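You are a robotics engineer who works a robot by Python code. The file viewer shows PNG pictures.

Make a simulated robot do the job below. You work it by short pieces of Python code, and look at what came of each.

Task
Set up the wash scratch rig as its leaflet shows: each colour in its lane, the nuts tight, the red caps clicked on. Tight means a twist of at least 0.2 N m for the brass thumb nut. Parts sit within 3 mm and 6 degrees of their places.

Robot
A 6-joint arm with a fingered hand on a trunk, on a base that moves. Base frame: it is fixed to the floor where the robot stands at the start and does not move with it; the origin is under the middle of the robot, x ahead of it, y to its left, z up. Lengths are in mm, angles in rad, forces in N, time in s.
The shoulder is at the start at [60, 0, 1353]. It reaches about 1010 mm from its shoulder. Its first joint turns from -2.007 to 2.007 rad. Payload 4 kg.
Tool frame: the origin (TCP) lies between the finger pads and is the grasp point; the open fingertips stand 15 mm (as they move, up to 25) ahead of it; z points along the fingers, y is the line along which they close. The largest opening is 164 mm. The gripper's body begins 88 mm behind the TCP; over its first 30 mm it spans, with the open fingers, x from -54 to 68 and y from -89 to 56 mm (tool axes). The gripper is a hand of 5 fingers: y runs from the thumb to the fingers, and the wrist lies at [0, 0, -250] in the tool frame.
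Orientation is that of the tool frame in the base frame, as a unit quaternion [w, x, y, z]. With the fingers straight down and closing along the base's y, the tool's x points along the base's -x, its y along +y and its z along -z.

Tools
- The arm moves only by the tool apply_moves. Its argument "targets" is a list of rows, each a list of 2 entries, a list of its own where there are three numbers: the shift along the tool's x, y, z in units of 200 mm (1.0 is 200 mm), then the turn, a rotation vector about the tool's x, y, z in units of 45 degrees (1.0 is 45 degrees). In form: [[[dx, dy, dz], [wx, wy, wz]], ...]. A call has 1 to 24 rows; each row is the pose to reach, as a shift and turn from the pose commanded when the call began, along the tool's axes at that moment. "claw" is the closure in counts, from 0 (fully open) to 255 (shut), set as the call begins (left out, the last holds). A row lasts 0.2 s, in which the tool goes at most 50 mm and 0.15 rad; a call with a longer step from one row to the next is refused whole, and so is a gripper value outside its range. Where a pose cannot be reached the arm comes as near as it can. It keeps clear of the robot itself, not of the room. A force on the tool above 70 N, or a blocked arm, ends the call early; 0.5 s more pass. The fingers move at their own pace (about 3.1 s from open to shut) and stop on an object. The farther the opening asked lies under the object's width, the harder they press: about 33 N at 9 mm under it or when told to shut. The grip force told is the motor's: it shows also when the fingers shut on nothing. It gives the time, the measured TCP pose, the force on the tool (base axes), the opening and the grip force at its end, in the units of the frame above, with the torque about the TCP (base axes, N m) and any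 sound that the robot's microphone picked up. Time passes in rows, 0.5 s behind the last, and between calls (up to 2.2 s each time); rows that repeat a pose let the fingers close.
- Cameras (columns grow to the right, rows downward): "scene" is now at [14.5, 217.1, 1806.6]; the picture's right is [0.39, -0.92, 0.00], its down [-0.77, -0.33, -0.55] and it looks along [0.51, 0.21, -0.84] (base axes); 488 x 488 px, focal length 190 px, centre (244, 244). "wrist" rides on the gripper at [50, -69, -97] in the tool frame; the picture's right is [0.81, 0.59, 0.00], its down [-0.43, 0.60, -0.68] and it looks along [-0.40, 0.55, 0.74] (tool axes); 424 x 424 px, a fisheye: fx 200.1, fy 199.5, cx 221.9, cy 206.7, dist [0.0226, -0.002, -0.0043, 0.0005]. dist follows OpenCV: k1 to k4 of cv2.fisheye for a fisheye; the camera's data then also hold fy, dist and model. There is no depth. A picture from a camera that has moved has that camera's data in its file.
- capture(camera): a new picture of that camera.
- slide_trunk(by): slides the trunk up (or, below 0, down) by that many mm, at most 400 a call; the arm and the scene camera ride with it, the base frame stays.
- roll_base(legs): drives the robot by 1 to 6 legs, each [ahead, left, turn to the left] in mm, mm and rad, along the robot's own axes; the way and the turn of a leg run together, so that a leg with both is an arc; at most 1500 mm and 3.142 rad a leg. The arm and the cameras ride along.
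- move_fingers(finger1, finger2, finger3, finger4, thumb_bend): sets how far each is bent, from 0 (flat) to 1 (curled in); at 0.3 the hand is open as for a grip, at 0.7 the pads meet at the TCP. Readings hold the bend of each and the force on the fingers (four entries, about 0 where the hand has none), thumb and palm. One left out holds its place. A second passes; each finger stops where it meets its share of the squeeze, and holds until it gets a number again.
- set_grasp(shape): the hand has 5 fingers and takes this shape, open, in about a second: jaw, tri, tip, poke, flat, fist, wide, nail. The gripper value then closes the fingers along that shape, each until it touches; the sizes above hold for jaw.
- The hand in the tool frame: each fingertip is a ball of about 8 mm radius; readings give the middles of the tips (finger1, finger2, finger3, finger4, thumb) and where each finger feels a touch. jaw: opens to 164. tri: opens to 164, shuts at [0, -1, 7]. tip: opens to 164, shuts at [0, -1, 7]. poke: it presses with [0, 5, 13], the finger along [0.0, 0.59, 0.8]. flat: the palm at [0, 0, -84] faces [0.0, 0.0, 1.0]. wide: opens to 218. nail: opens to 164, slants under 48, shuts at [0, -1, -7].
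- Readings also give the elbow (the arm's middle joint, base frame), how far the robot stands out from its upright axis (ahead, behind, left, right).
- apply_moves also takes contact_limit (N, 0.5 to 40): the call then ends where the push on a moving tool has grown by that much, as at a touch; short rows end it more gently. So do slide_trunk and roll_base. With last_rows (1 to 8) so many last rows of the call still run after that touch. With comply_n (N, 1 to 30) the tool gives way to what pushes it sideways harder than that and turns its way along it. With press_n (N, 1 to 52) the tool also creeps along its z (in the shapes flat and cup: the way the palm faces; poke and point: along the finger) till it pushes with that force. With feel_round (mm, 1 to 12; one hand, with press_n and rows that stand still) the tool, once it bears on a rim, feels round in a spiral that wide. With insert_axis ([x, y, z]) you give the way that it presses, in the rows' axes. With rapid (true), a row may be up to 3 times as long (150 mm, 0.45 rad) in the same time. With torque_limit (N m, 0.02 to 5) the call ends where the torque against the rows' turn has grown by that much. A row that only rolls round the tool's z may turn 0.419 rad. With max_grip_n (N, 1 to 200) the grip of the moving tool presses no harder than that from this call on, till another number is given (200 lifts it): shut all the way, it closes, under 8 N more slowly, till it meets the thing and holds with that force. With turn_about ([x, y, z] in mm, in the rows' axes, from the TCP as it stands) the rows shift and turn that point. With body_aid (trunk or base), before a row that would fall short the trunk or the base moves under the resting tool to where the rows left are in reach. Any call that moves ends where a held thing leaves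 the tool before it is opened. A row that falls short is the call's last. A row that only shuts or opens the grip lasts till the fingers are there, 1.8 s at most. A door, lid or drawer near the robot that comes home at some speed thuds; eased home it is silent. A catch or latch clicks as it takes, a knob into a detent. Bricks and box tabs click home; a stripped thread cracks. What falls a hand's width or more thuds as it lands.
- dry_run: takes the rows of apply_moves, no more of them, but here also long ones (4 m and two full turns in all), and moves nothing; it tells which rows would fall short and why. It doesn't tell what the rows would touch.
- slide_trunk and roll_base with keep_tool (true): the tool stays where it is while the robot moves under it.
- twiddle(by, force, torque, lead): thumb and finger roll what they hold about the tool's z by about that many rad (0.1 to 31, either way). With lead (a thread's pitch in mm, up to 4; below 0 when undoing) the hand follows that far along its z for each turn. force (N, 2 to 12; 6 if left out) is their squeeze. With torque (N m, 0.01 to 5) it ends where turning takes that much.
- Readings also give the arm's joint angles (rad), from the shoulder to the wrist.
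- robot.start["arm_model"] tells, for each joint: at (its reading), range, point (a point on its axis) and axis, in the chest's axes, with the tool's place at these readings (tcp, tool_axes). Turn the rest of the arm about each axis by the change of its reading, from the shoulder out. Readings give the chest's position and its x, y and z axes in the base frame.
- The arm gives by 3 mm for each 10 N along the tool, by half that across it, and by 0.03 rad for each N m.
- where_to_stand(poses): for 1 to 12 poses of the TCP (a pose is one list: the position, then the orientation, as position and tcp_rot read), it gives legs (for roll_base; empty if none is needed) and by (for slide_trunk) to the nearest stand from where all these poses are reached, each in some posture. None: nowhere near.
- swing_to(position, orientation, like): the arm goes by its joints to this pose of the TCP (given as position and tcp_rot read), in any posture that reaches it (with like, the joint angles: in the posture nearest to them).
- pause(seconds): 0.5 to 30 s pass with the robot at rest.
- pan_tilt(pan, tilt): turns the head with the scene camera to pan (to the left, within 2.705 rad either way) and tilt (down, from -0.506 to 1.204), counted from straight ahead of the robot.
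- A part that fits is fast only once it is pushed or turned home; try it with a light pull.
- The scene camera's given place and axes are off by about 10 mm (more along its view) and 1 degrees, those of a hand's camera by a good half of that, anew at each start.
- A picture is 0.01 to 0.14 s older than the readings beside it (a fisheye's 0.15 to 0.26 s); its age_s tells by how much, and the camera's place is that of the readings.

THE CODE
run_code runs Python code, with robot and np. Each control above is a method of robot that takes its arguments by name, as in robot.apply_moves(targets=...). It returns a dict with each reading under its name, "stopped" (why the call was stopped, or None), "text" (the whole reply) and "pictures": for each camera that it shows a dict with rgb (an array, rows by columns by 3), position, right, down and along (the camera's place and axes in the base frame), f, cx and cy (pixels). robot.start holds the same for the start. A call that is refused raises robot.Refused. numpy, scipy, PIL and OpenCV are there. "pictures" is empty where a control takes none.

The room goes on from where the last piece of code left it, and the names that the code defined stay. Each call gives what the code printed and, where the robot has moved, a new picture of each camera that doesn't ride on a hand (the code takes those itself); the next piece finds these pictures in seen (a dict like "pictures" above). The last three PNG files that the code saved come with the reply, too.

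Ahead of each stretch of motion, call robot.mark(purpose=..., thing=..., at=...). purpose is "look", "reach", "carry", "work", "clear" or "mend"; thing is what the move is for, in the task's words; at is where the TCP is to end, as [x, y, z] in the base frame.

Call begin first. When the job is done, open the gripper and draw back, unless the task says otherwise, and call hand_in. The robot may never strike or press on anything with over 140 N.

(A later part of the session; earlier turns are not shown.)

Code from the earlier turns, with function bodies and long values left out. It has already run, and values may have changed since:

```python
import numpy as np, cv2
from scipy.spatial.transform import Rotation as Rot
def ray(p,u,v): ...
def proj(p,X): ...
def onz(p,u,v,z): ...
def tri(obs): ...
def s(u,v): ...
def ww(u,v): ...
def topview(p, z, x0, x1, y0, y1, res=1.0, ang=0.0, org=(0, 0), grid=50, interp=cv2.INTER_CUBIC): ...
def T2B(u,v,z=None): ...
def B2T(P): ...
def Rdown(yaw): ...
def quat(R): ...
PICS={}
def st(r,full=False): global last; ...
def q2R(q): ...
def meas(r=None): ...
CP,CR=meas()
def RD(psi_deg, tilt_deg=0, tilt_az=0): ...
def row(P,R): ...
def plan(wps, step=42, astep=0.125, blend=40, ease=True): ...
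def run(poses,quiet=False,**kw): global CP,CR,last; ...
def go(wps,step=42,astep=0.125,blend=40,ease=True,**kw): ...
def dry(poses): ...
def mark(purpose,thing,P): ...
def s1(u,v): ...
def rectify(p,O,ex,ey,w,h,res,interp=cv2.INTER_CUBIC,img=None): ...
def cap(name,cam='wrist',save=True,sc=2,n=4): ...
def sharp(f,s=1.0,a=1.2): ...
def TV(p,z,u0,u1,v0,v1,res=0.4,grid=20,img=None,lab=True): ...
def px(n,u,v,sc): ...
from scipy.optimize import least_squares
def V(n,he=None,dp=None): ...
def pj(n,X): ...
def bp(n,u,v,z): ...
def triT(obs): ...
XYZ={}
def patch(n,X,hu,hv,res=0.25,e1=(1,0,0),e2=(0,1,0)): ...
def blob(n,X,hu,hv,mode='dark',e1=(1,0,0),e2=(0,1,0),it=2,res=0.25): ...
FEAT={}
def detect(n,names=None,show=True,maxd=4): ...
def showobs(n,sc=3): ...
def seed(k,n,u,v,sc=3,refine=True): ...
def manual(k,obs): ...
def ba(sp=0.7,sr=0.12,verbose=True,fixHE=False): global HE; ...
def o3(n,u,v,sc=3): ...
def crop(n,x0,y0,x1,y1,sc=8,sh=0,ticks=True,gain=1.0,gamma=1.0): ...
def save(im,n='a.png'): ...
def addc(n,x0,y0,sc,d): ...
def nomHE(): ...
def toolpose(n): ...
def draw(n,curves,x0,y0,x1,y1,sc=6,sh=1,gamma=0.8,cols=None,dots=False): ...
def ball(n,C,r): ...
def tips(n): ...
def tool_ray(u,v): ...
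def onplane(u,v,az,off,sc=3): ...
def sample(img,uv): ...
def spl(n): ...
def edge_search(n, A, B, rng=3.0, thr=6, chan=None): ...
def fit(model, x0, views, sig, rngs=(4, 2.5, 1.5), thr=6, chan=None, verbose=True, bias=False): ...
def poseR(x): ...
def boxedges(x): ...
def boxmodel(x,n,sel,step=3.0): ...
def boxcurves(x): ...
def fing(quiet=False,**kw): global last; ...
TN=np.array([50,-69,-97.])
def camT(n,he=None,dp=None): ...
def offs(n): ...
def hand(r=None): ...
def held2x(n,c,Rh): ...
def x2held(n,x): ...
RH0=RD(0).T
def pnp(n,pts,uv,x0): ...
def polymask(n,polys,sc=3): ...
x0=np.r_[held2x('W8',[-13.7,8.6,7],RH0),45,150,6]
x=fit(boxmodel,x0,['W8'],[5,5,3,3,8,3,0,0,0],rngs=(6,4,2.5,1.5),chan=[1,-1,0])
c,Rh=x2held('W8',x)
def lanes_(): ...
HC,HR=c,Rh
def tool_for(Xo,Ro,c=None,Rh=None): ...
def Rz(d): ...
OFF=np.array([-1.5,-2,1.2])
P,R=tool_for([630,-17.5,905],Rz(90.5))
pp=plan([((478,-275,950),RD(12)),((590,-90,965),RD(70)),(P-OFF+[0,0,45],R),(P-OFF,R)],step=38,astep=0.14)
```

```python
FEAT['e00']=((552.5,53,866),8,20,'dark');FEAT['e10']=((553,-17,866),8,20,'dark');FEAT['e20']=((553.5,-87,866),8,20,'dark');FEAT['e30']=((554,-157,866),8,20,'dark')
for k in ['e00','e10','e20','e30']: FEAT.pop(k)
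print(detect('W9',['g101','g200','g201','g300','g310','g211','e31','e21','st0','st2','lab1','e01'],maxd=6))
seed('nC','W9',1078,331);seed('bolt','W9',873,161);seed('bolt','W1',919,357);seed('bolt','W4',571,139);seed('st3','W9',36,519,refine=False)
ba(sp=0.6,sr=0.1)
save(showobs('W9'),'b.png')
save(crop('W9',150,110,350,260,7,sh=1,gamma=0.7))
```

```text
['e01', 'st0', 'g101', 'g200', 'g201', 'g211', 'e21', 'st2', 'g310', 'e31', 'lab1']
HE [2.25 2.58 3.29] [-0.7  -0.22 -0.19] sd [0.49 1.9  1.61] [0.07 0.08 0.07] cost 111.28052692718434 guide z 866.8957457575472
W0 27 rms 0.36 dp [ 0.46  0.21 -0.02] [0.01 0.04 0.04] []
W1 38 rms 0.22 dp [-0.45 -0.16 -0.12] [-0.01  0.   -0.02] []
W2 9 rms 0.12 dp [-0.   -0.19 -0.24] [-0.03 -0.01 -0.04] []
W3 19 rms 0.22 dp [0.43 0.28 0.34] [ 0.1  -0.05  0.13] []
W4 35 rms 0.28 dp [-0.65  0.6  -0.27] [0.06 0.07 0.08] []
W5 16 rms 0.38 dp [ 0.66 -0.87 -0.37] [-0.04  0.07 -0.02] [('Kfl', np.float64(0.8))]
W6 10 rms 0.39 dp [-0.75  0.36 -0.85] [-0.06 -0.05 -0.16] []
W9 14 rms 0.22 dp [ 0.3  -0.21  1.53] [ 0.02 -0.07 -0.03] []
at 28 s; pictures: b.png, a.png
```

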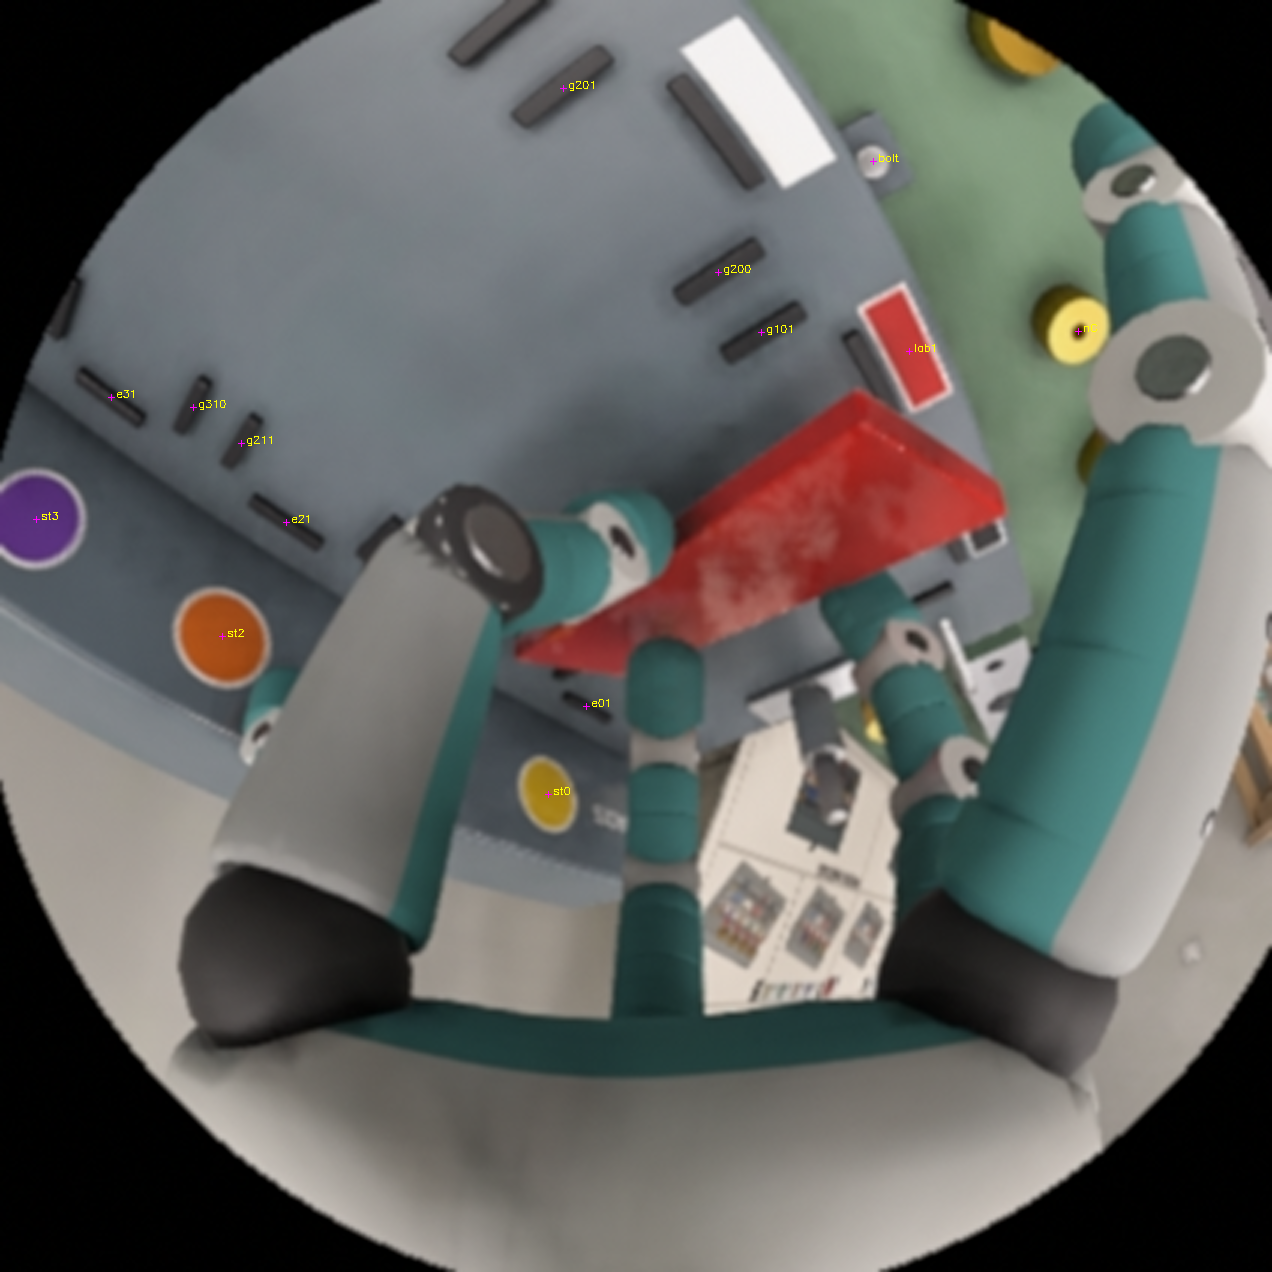

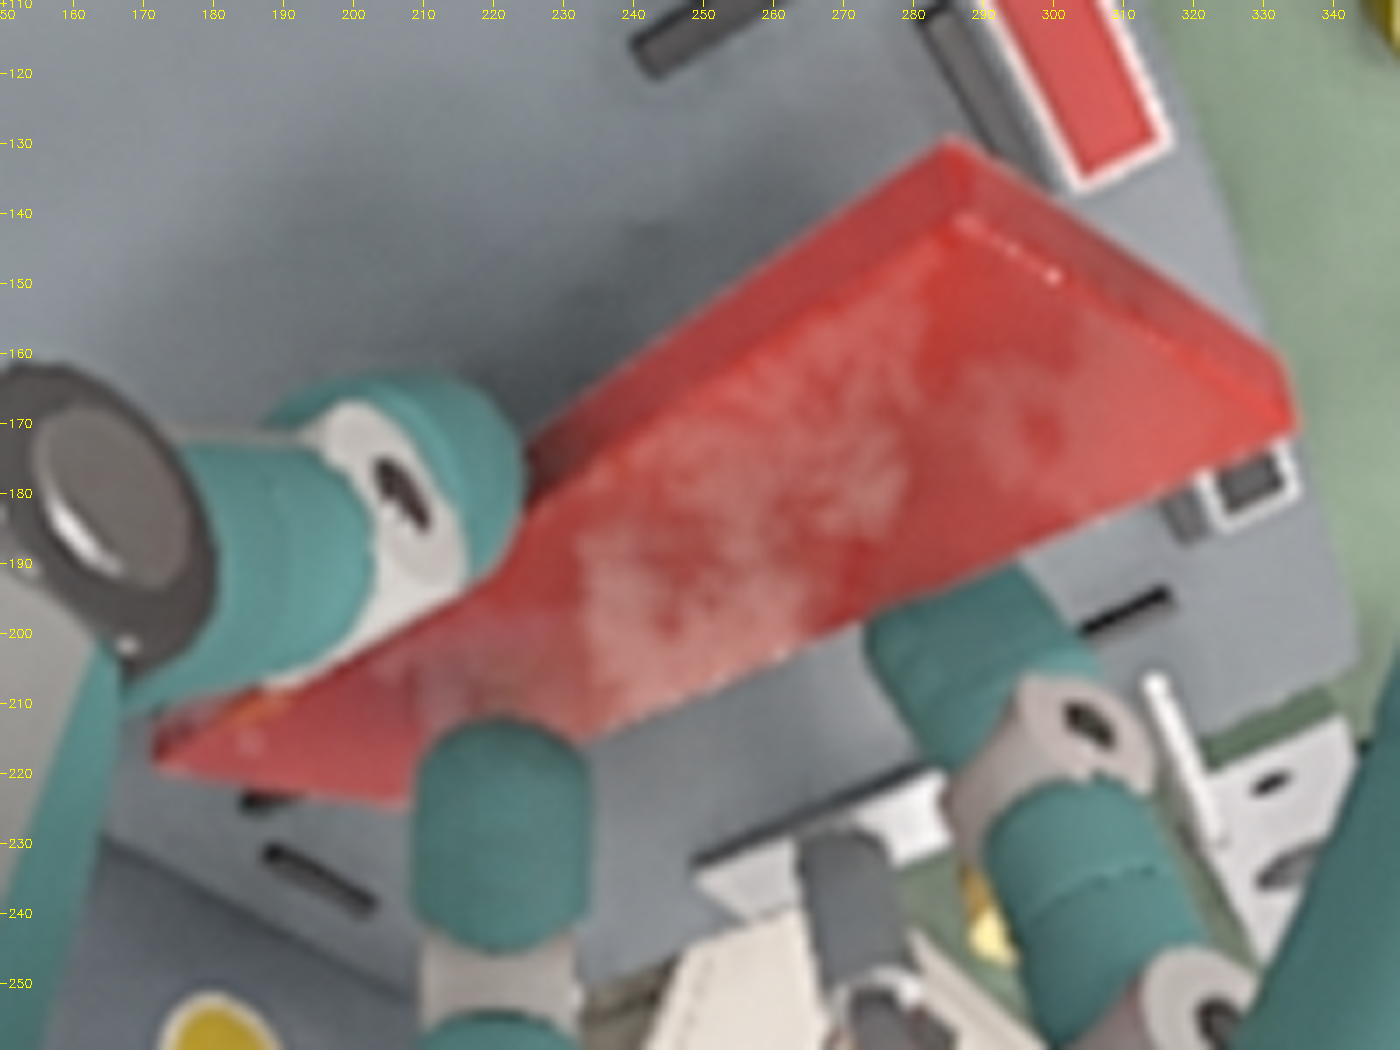

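```python
def cc(x0,y0,sc,L): return np.array([[x0+(X+.5)/sc-.5,y0+(Y+.5)/sc-.5] for X,Y in L])
# local x = tool y side (left), local y = toward the robot
x,e=pnp('W9',[(-22.5,75,0),(-22.5,75,-6),(22.5,75,0),(22.5,75,-6),(-22.5,-75,0)],cc(150,110,7,[(960,215),(952,133),(1301,428),(1283,355),(157,768)]),np.array([630,-5,890,90,10,20.]))
print(x,e)
polymask('W9',[[(430,490),(640,485),(680,530),(660,580),(510,640),(455,760),(420,930),(200,870),(350,560)],[(625,635),(708,635),(708,760),(625,760)],[(815,598),(890,570),(945,660),(860,700)]])
x=fit(boxmodel,np.r_[x,45,150,6],['W9'],[5,5,5,5,8,5,0,0,1],rngs=(3,2,1.5),chan=[1,-1,0])
C,_=boxedges(x);print(C);c,Rh=x2held('W9',x);print(c,np.degrees(Rot.from_matrix(Rh@RH0.T).as_rotvec()));print(tips('W9'));print(lanes_(),XYZ['lab1'],XYZ['e11'])
save(draw('W9',boxcurves(x),150,110,350,260,6))
X9=x
```

```text
[618.1   -5.25 898.81 113.68   7.57  18.51] [ 0.47 -0.64 -0.66  0.83  0.07 -0.91  0.27  0.82 -0.15 -0.1 ]
x [618.3   -6.69 900.22 113.21   7.41  18.55  45.   150.     6.23] sd [0.37 1.43 1.07 0.37 0.51 0.27 0.   0.   0.9 ] [('W9', 64, 0.1)]
[[542.94 -11.38 920.98]
 [560.53 -52.39 926.78]
 [693.65  -1.99 879.45]
 [676.06  39.02 873.65]
 [541.42 -12.86 915.13]
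 [559.01 -53.87 920.93]
 [692.13  -3.47 873.6 ]
 [674.54  37.54 867.8 ]]
[-4.84 20.65 16.1 ] [ 19.13  19.82 -20.97]
[array([502.26, -65.79, 914.64]), array([583.45,  10.17, 904.77]), array([631.28,  -1.15, 909.17]), array([715.84, -64.21, 914.66]), array([613.41, -36.98, 905.76])]
[(array([631.02,  53.17, 866.89]), np.float64(0.4003212790290306)), (array([631.69, -16.95, 866.9 ]), np.float64(0.44357632173377676)), (array([632.03, -86.95, 866.9 ]), np.float64(0.33878998406544386)), None] [541.24 -17.72 865.94] [710.01 -16.27 866.88]
at 28 s; pictures: a.png
```

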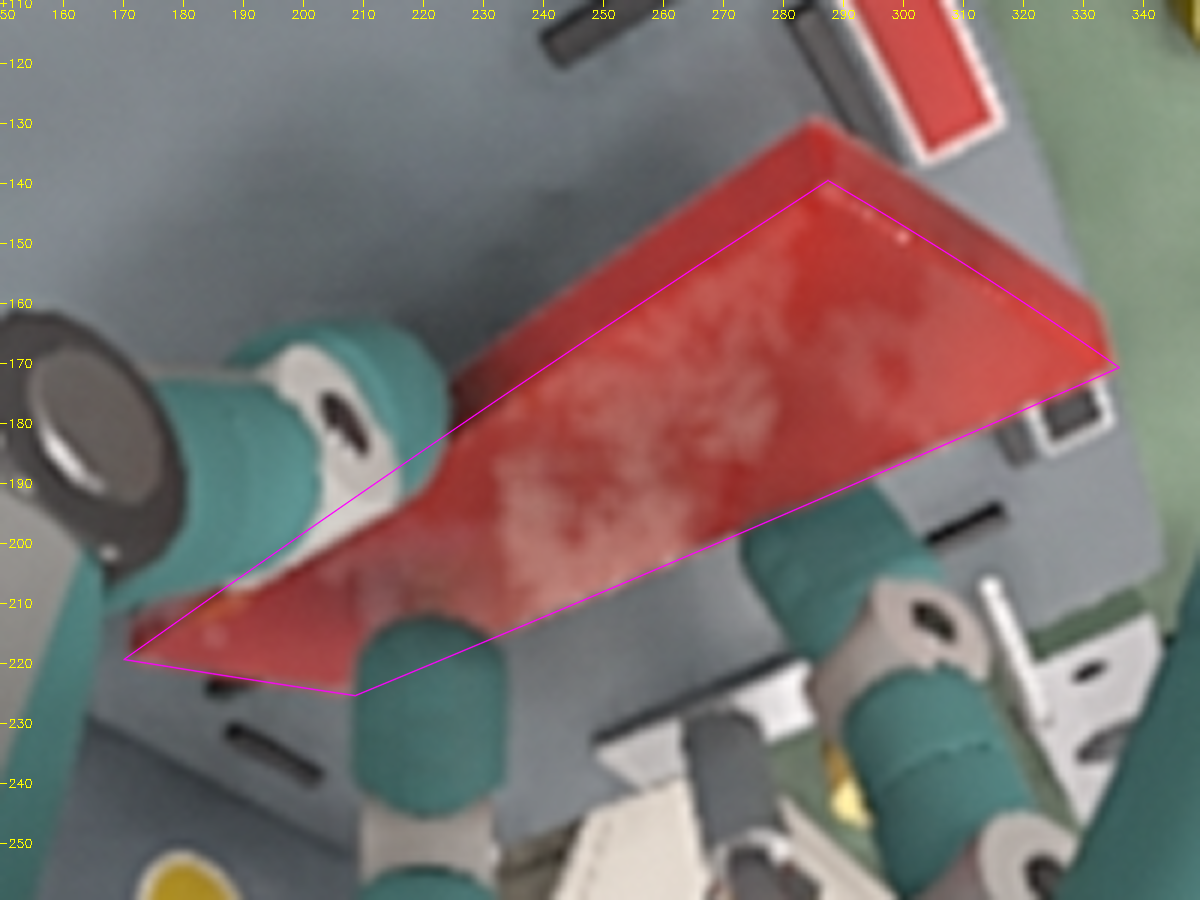

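```python
HC,HR=c,Rh
LANE=[np.array([631.1+0.48*i,53.1-70.03*i]) for i in range(4)];LYAW=0.39;ZD=865.3
print(offs('W9'))
def pose6(x): return x[:3],poseR(x)
def show(xp):
    P,R=tool_for(*pose6(np.array(xp,float)));print('tcp',P,'z axis',R[:,2],'psi',np.degrees(np.arctan2(R[1,1],R[0,1])))
    print(np.array([P+R@np.array(f) for f in last['fingertips']]),'cam',P+R@TN)
    print(boxedges(np.r_[xp,45,150,6])[0][4:])
    return P,R
for xp in [[630,-17,ZD+6+20,90.4,4,11],[631,-17,ZD+6+6,90.4,0,4],[631,-17,ZD+6+8,90.4,4,4]]: show(xp);print()
```

```text
(array([-3.77, -3.78,  3.17]), array([-0.14,  0.29,  0.26]))
tcp [615.06 -36.8  900.98] z axis [ 0.21  0.19 -0.96] psi 68.9220547554188
[[ 499.53  -28.53  888.03]
 [ 603.55   11.49  894.18]
 [ 642.83  -17.34  902.01]
 [ 696.7  -107.93  909.05]
 [ 613.61  -43.47  893.12]] cam [525.27 -97.98 970.72]
[[555.07   5.51 898.13]
 [555.39 -39.38 901.27]
 [702.64 -40.35 872.72]
 [702.33   4.54 869.58]]

tcp [615.16 -37.43 883.68] z axis [ 0.32  0.25 -0.91] psi 70.80826927011222
[[ 501.99  -28.27  857.42]
 [ 604.15   11.22  878.94]
 [ 642.44  -18.1   889.44]
 [ 695.83 -108.96  896.6 ]
 [ 614.74  -43.53  875.26]] cam [ 518.12 -103.39  937.55]
[[555.61   4.97 876.55]
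 [555.92 -40.02 876.55]
 [705.55 -38.98 866.08]
 [705.24   6.02 866.08]]

tcp [615.16 -36.94 887.09] z axis [ 0.32  0.19 -0.93] psi 71.26153653445424
[[ 502.    -29.63  860.19]
 [ 604.15   11.26  878.95]
 [ 642.43  -17.25  891.49]
 [ 695.82 -107.39  905.  ]
 [ 614.74  -43.61  879.11]] cam [518.08 -98.98 945.38]
[[555.61   4.87 876.98]
 [555.92 -40.02 880.12]
 [705.56 -39.71 869.68]
 [705.25   5.18 866.54]]
at 28 s; pictures: none, as the robot has not moved
```

```python
OFF=np.array([-2.5,-2.8,2.2])
P,R=tool_for(*pose6(np.array([628,-17,ZD+6+24,90.4,4,11.])))
mark('mend','red panel',P)
go([(CP+[-3,0,7],CR),(P-OFF+[0,0,3],R),(P-OFF,R)],step=6,astep=0.05,blend=3);hand()
p=cap('W10',sc=3)
```

```text
t 29.6 stop stopped in row 8: the held thing left the tool; the commanded pose is now the measured one pos [613.86 -29.84 913.1 ] err [0. 0. 0.] rerr(deg) [0. 0. 0.] F [-0.59  0.58  0.5 ] Tq [ 0.02  0.01 -0.01] w 98.8 gf 0.1
   ['stopped in row 8: the held thing left the tool; the commanded pose is now the measured one']
tips [[110.4, -36.0, -9.9], [20.5, 28.5, 11.8], [-18.0, 27.5, 8.4], [-103.1, -33.8, -4.2], [-0.5, -11.8, 7.1]] bend [0.09, 0.55, 0.58, 0.15, 0.68] ff [0.0, 0.0, 0.0, 0.1, 0.0, 0.0]
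at 30 s; pictures: scene, W10.png
```

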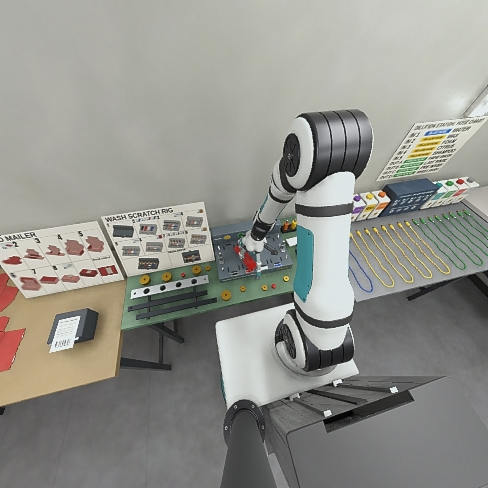

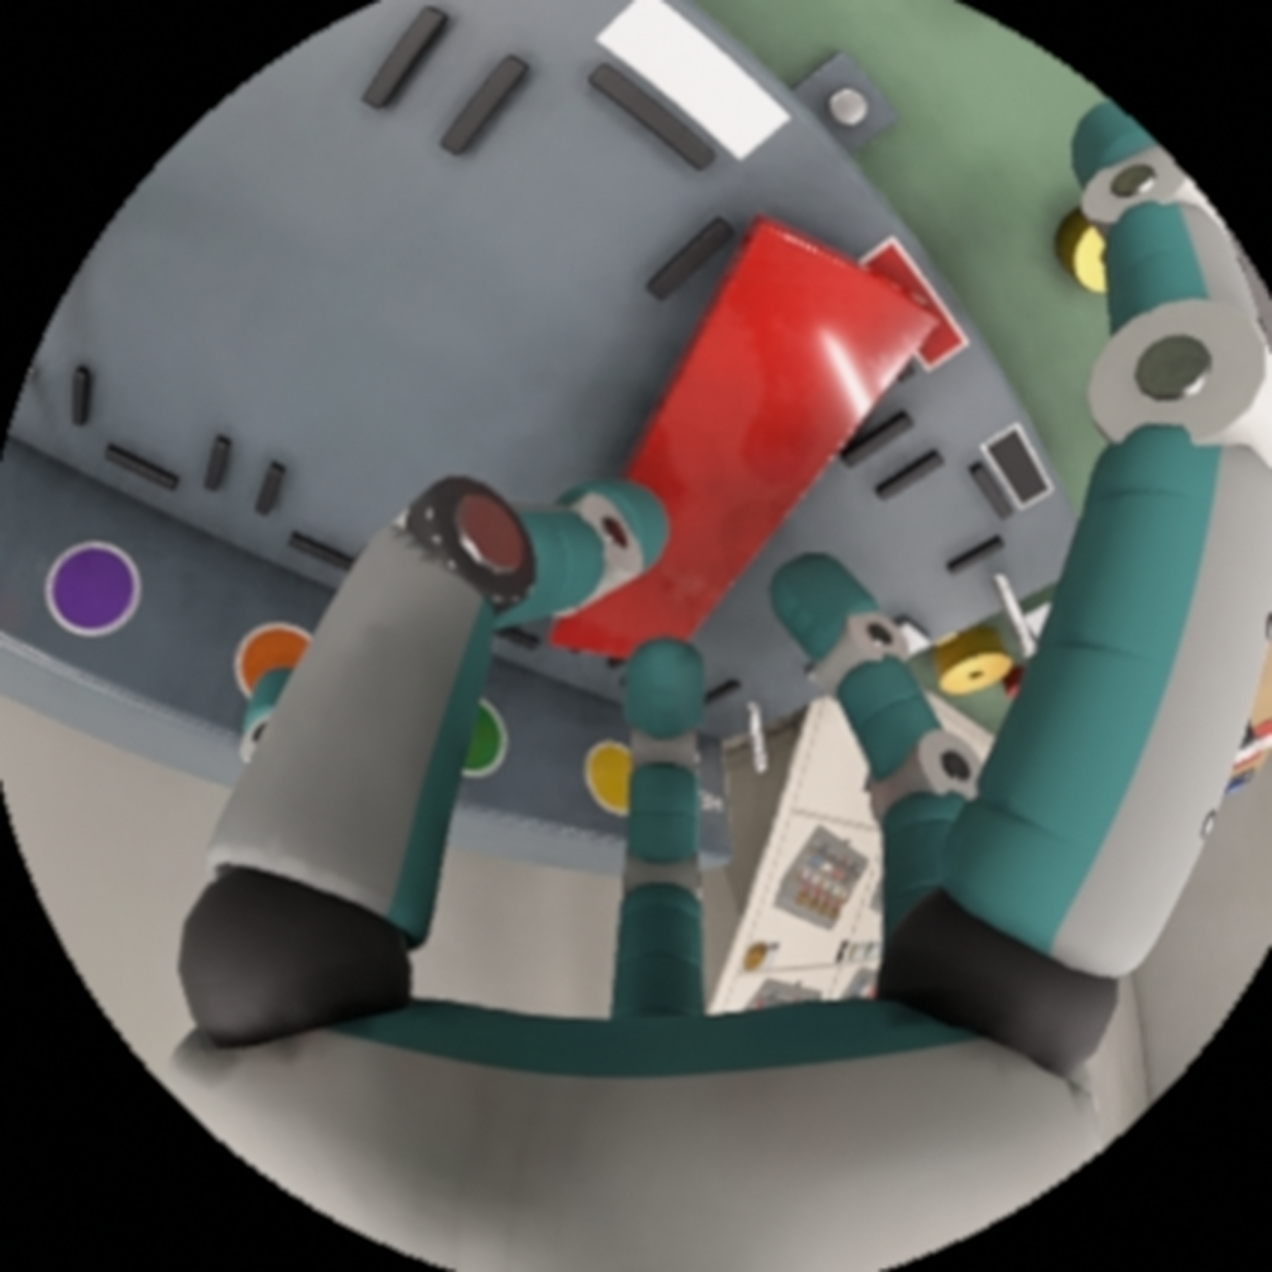

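```python
print(detect('W10',['g000','g001','g200','g201','g300','g310','g211','g311','e31','st3'],maxd=6))
seed('bolt','W10',848,105)
ba(sp=0.6,sr=0.1)
x,e=pnp('W10',[(-22.5,75,0),(22.5,75,0),(-22.5,-75,0),(22.5,75,0)],cc(0,0,3,[(764,219),(938,322),(551,643),(938,322)]),np.array([620,-15,875,100,0,0.]))
print(x,e)
polymask('W10',[[(430,480),(640,475),(675,530),(650,580),(510,640),(455,760),(420,930),(200,870),(350,560)],[(625,635),(708,635),(708,760),(625,760)],[(860,265),(895,235),(970,345),(925,370)]])
x=fit(boxmodel,np.r_[x[:4],0,0,45,150,6],['W10'],[5,5,5,5,3,3,0,0,0],rngs=(5,3,2,1.5),chan=[1,-1,0])
C,_=boxedges(x);print(C);X10=x
save(draw('W10',boxcurves(x),160,50,340,250,6))
save(TV(V('W10'),870,520,730,-130,90,0.25,grid=10),'b.png')
```

```text
['g000', 'g001', 'g201', 'g211', 'g310', 'g311', 'e31', 'st3']
HE [1.97 2.83 2.86] [-0.68 -0.21 -0.18] sd [0.46 1.8  1.46] [0.07 0.07 0.07] cost 118.4965939168622 guide z 867.4568204086379
W0 27 rms 0.36 dp [0.44 0.26 0.01] [0.02 0.04 0.06] []
W1 38 rms 0.22 dp [-0.68 -0.   -0.11] [0.   0.01 0.01] []
W10 9 rms 0.21 dp [ 0.71 -0.55 -0.39] [ 0.01 -0.   -0.11] []
W2 9 rms 0.11 dp [-0.02 -0.2  -0.15] [-0.04 -0.01 -0.03] []
W3 19 rms 0.23 dp [0.34 0.35 0.43] [ 0.09 -0.04  0.14] []
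W4 35 rms 0.28 dp [-0.74  0.64 -0.22] [0.06 0.07 0.11] []
W5 16 rms 0.38 dp [ 0.7  -0.86 -0.39] [-0.04  0.08 -0.01] [('Kfl', np.float64(0.8))]
W6 10 rms 0.38 dp [-0.7   0.33 -0.87] [-0.06 -0.05 -0.15] []
W9 14 rms 0.22 dp [-0.05  0.03  1.7 ] [ 0.02 -0.05 -0.02] []
[616.2  -10.08 874.22 110.63 -13.41  -5.47] [ 0.  0.  0.  0. -0.  0.  0.  0.]
x [615.26 -11.58 875.97 109.88   1.75  -0.76  45.   150.     6.  ] sd [0.31 0.36 0.82 0.39 1.35 0.66 0.   0.   0.  ] [('W10', 77, 0.13)]
[[537.1  -15.97 874.28]
 [552.4  -58.27 875.66]
 [693.42  -7.19 877.65]
 [678.13  35.1  876.27]
 [537.24 -16.12 868.29]
 [552.54 -58.41 869.67]
 [693.56  -7.34 871.65]
 [678.26  34.96 870.27]]
at 30 s; pictures: a.png, b.png
```

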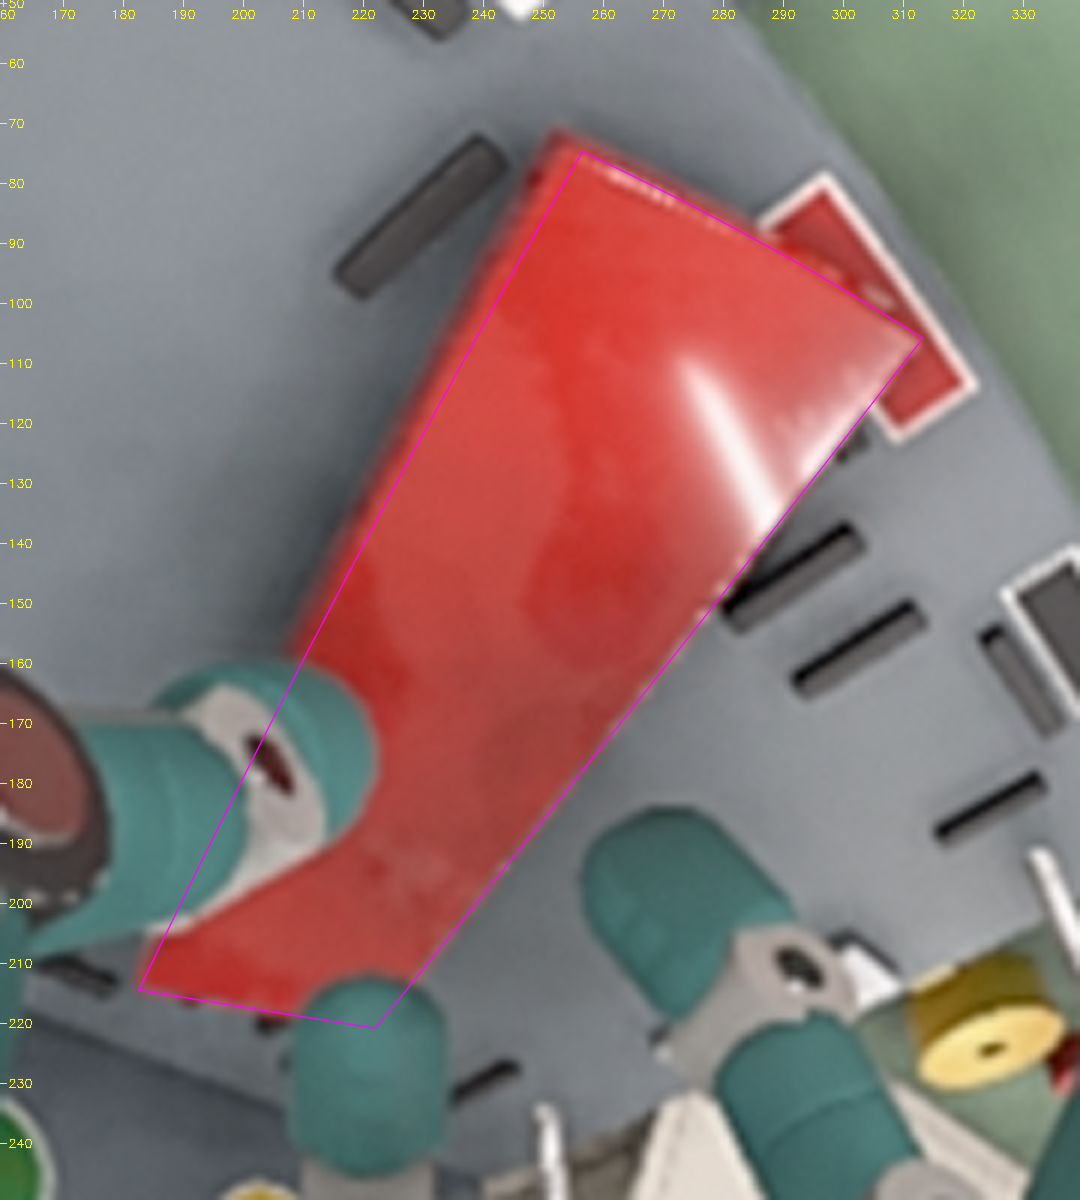

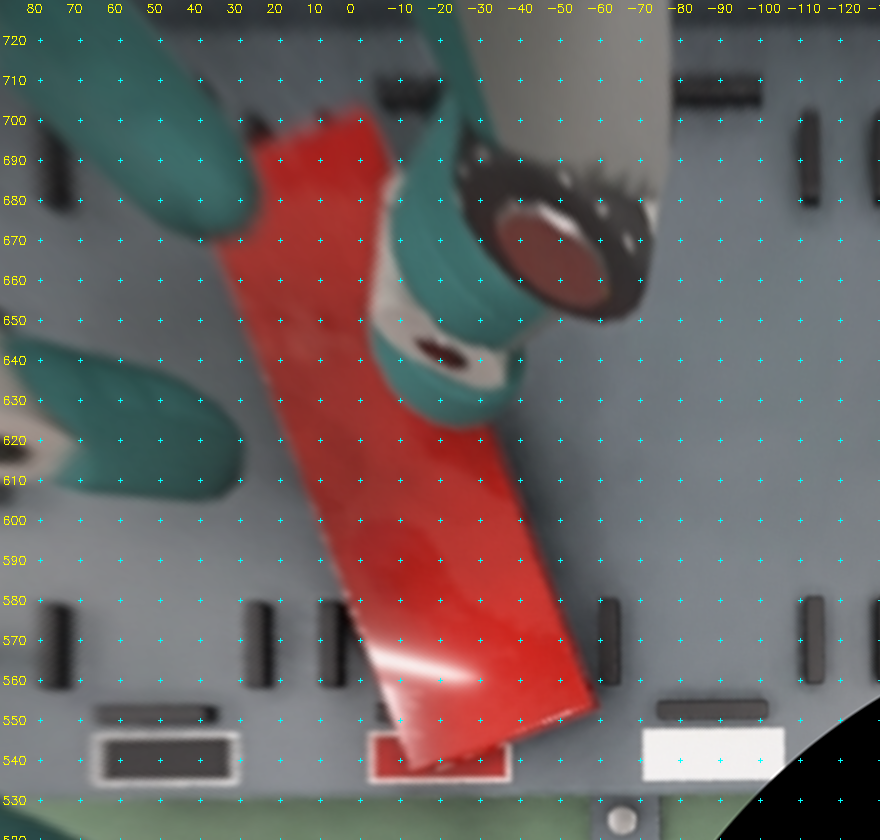

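```python
print(offs('W10'))
OFF=offs('W10')[0]
x=X10.copy();x[4:6]=0
Rg=poseR(x)@RD(0);Q=x[:3]+poseR(x)@[0,26,0];Pg=Q-Rg@[0,-3.0,4.0];print(Pg)
mark('mend','red panel',Pg)
go([((600,-26,912),RD(92)),(Pg-OFF+[0,0,26],Rg),(Pg-OFF+[0,0,14],Rg)],step=15,astep=0.13,blend=8,claw=166,max_grip_n=8);hand()
p=cap('W11',sc=3)
```

```text
(array([ 0.02, -1.14, -0.6 ]), array([-0.05,  0.04, -0.13]))
[589.79 -17.6  879.97]
t 32.3 stop None pos [588.81 -18.95 893.3 ] err [-0.96 -2.49 -1.26] rerr(deg) [-0.11  0.01  0.03] F [ 0.21 -0.82 -0.8 ] Tq [ 0.01 -0.02 -0.02] w 56.9 gf 0.1
tips [[113.0, -36.7, -11.0], [20.9, 29.0, -2.1], [-21.6, 29.7, -2.1], [-113.4, -36.3, -11.1], [-0.4, -36.7, -2.5]] bend [0.0, 0.59, 0.58, 0.0, 0.49] ff [0.0, 0.1, 0.0, 0.0, 0.0, 0.0]
at 32 s; pictures: scene, W11.png
```

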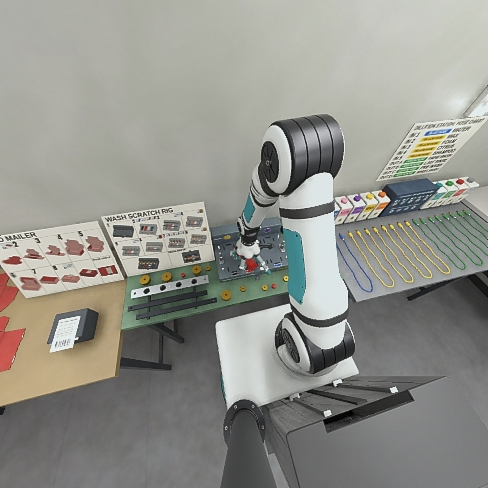

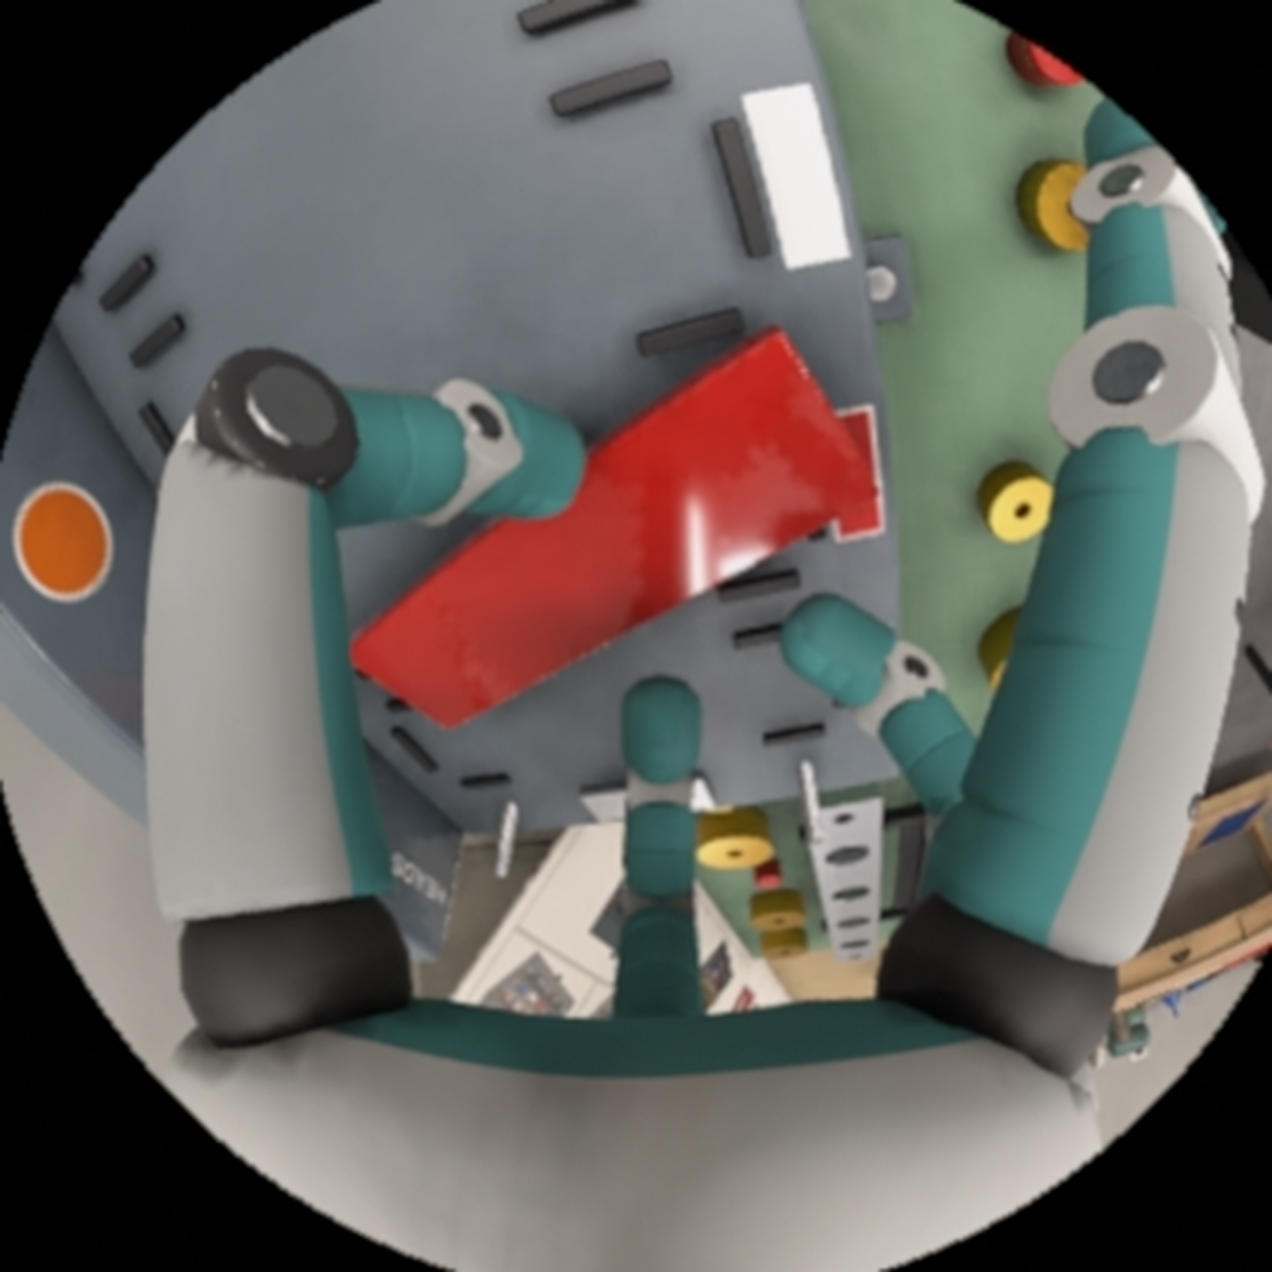

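```python
print(detect('W11',['g000','g201','g310','g211','e01','g010','st2'],maxd=5))
seed('bolt','W11',880,283);seed('nC','W11',1022,510);seed('w1','W11',735,853,refine=False);seed('bh0','W11',843,819,refine=False);seed('bh1','W11',847,855,refine=False);seed('bh2','W11',851,893,refine=False)
ba(sp=0.7,sr=0.1)
polymask('W11',[[(330,380),(520,385),(590,440),(570,515),(335,535),(375,720),(150,720)],[(830,405),(880,405),(890,540),(835,540)]])
x=fit(boxmodel,X10,['W11','W10'],[5,5,5,5,1,1,0,0,0],rngs=(3,2,1.5),chan=[1,-1,0])
c,Rh=x2held('W11',x);print(c,np.degrees(Rot.from_matrix(Rh@RH0.T).as_rotvec()));print(np.array(tips('W11')),offs('W11'))
save(draw('W11',boxcurves(x)+[ball('W11',c,8) for c in tips('W11')],105,95,325,275,6))
```

```text
['g000', 'g010', 'e01', 'g201', 'g211']
HE [2.24 2.73 3.26] [-0.66 -0.21 -0.17] sd [0.45 1.73 1.49] [0.07 0.07 0.07] cost 131.47246228964227 guide z 867.0706106022282
W0 27 rms 0.36 dp [0.63 0.26 0.08] [0.02 0.03 0.05] []
W1 38 rms 0.23 dp [-0.46 -0.03 -0.1 ] [ 0.02 -0.01  0.02] []
W10 9 rms 0.19 dp [ 0.9  -0.66 -0.42] [-0.01  0.05 -0.09] []
W11 11 rms 0.39 dp [-0.75  0.06 -0.01] [-0.02 -0.08 -0.03] [('g201', np.float64(0.9))]
W2 9 rms 0.12 dp [ 0.06 -0.11 -0.2 ] [-0.04 -0.02 -0.05] []
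W3 22 rms 0.23 dp [0.47 0.3  0.38] [ 0.08 -0.04  0.11] []
W4 35 rms 0.28 dp [-0.85  0.62 -0.19] [0.06 0.07 0.13] []
W5 16 rms 0.38 dp [ 0.63 -0.82 -0.46] [-0.04  0.08  0.01] [('Kfl', np.float64(0.8))]
W6 10 rms 0.38 dp [-0.82  0.48 -0.91] [-0.06 -0.06 -0.15] []
W9 14 rms 0.25 dp [ 0.19 -0.11  1.83] [0.06 0.01 0.02] []
x [615.29 -11.02 875.64 110.12   2.68  -0.66  45.   150.     6.  ] sd [0.22 0.27 0.53 0.2  0.66 0.34 0.   0.   0.  ] [('W11', 86, 0.23), ('W10', 76, 0.25)]
[-28.15  -2.01  18.02] [ 2.53 -0.65 -0.25]
[[494.31 -91.57 904.72]
 [558.59   1.51 895.66]
 [598.32  16.63 895.67]
 [707.08 -14.2  904.87]
 [600.96 -53.03 896.25]] (array([-1.66, -2.19, -0.91]), array([-0.14, -0.06, -0.  ]))
at 32 s; pictures: a.png
```

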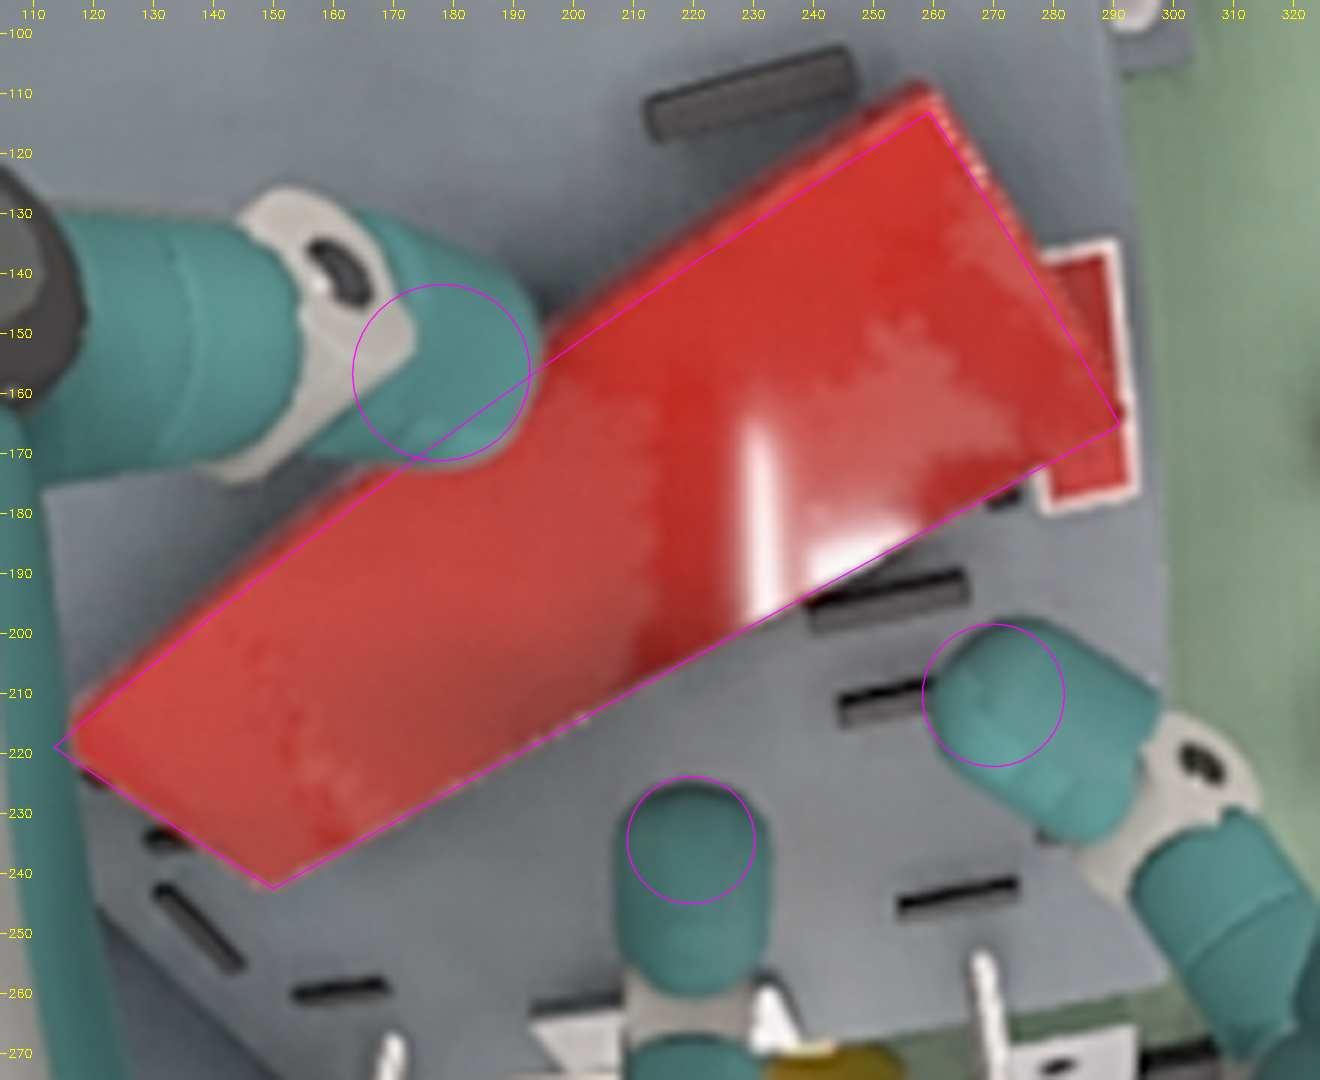

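```python
go([(CP+CR@[-2,1.5,10],CR),(CP+CR@[-2,1.5,25],CR)],step=4,blend=3,contact_limit=3,ease=False);hand()
p=cap('W12',sc=3)
```

```text
t 34.2 stop stopped in row 7: the force on the tool changed by as much as was asked; the commanded pose now lies on the row's line, as far along as the tool got pos [591.01 -13.28 875.6 ] err [0. 0. 0.] rerr(deg) [-0.1   0.12  0.03] F [ 0.26 -0.15  2.6 ] Tq [0.05 0.05 0.  ] w 56.4 gf 0.1
   ['touch: [-, [16.2, 28.7, 6.4], -, -, -]', "stopped in row 7: the force on the tool changed by as much as was asked; the commanded pose now lies on the row's line, as far along as the tool got"]
tips [[113.0, -36.7, -11.0], [20.8, 29.1, -2.4], [-21.6, 29.7, -2.1], [-113.4, -36.3, -11.1], [-0.4, -36.7, -2.5]] bend [0.0, 0.59, 0.58, 0.0, 0.49] ff [0.0, 2.6, 0.0, 0.0, 0.0, 0.0]
at 34 s; pictures: scene, W12.png
```

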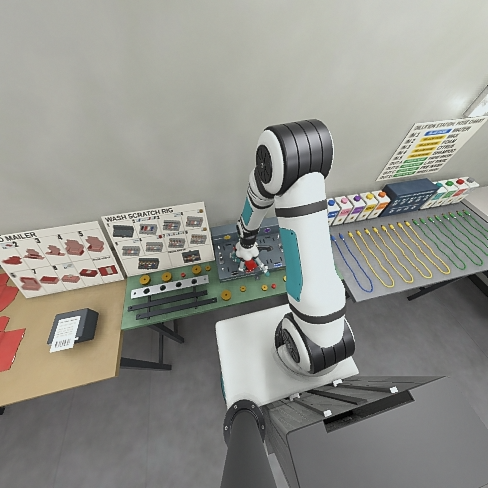

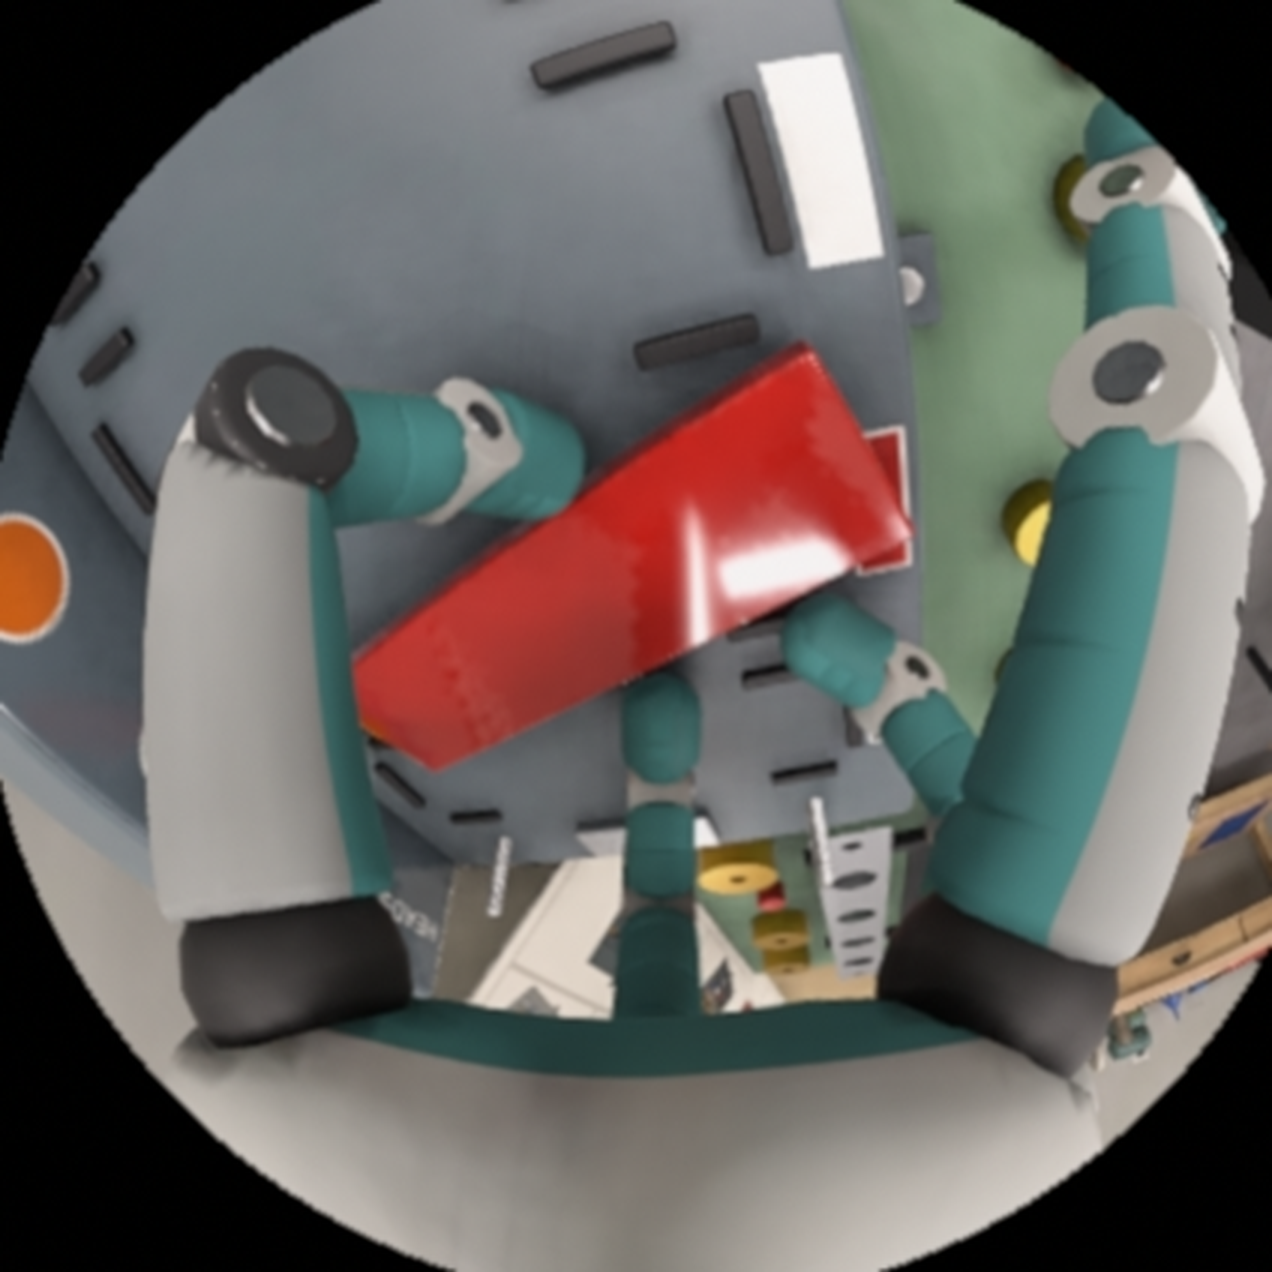

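```python
def hold(n=1): return [(CP.copy(),CR.copy())]*n
run(hold(3),claw=255,max_grip_n=8,press_n=2);hand()
p=cap('W13',sc=3)
```

```text
t 36.4 stop None pos [591.08 -12.97 875.3 ] err [0. 0. 0.] rerr(deg) [-0.14 -0.22 -0.12] F [ 0.   -0.58  3.3 ] Tq [ 0.05 -0.12 -0.08] w 45.1 gf 8.2
   ['mean force: [0.81, -0.23, 2.76]', 'touch: [-, [17.9, 16.4, 0.0], [-16.5, 17.6, -0.3], [-96.2, -26.0, -1.9], [1.5, -28.3, -0.3]]']
tips [[91.3, -29.6, 3.6], [16.5, 23.9, -7.1], [-15.7, 23.6, -7.2], [-98.4, -32.4, 0.6], [0.7, -32.2, -7.1]] bend [0.25, 0.64, 0.65, 0.19, 0.52] ff [0.0, 4.8, 5.1, 1.9, 8.3, 0.1]
at 36 s; pictures: scene, W13.png
```

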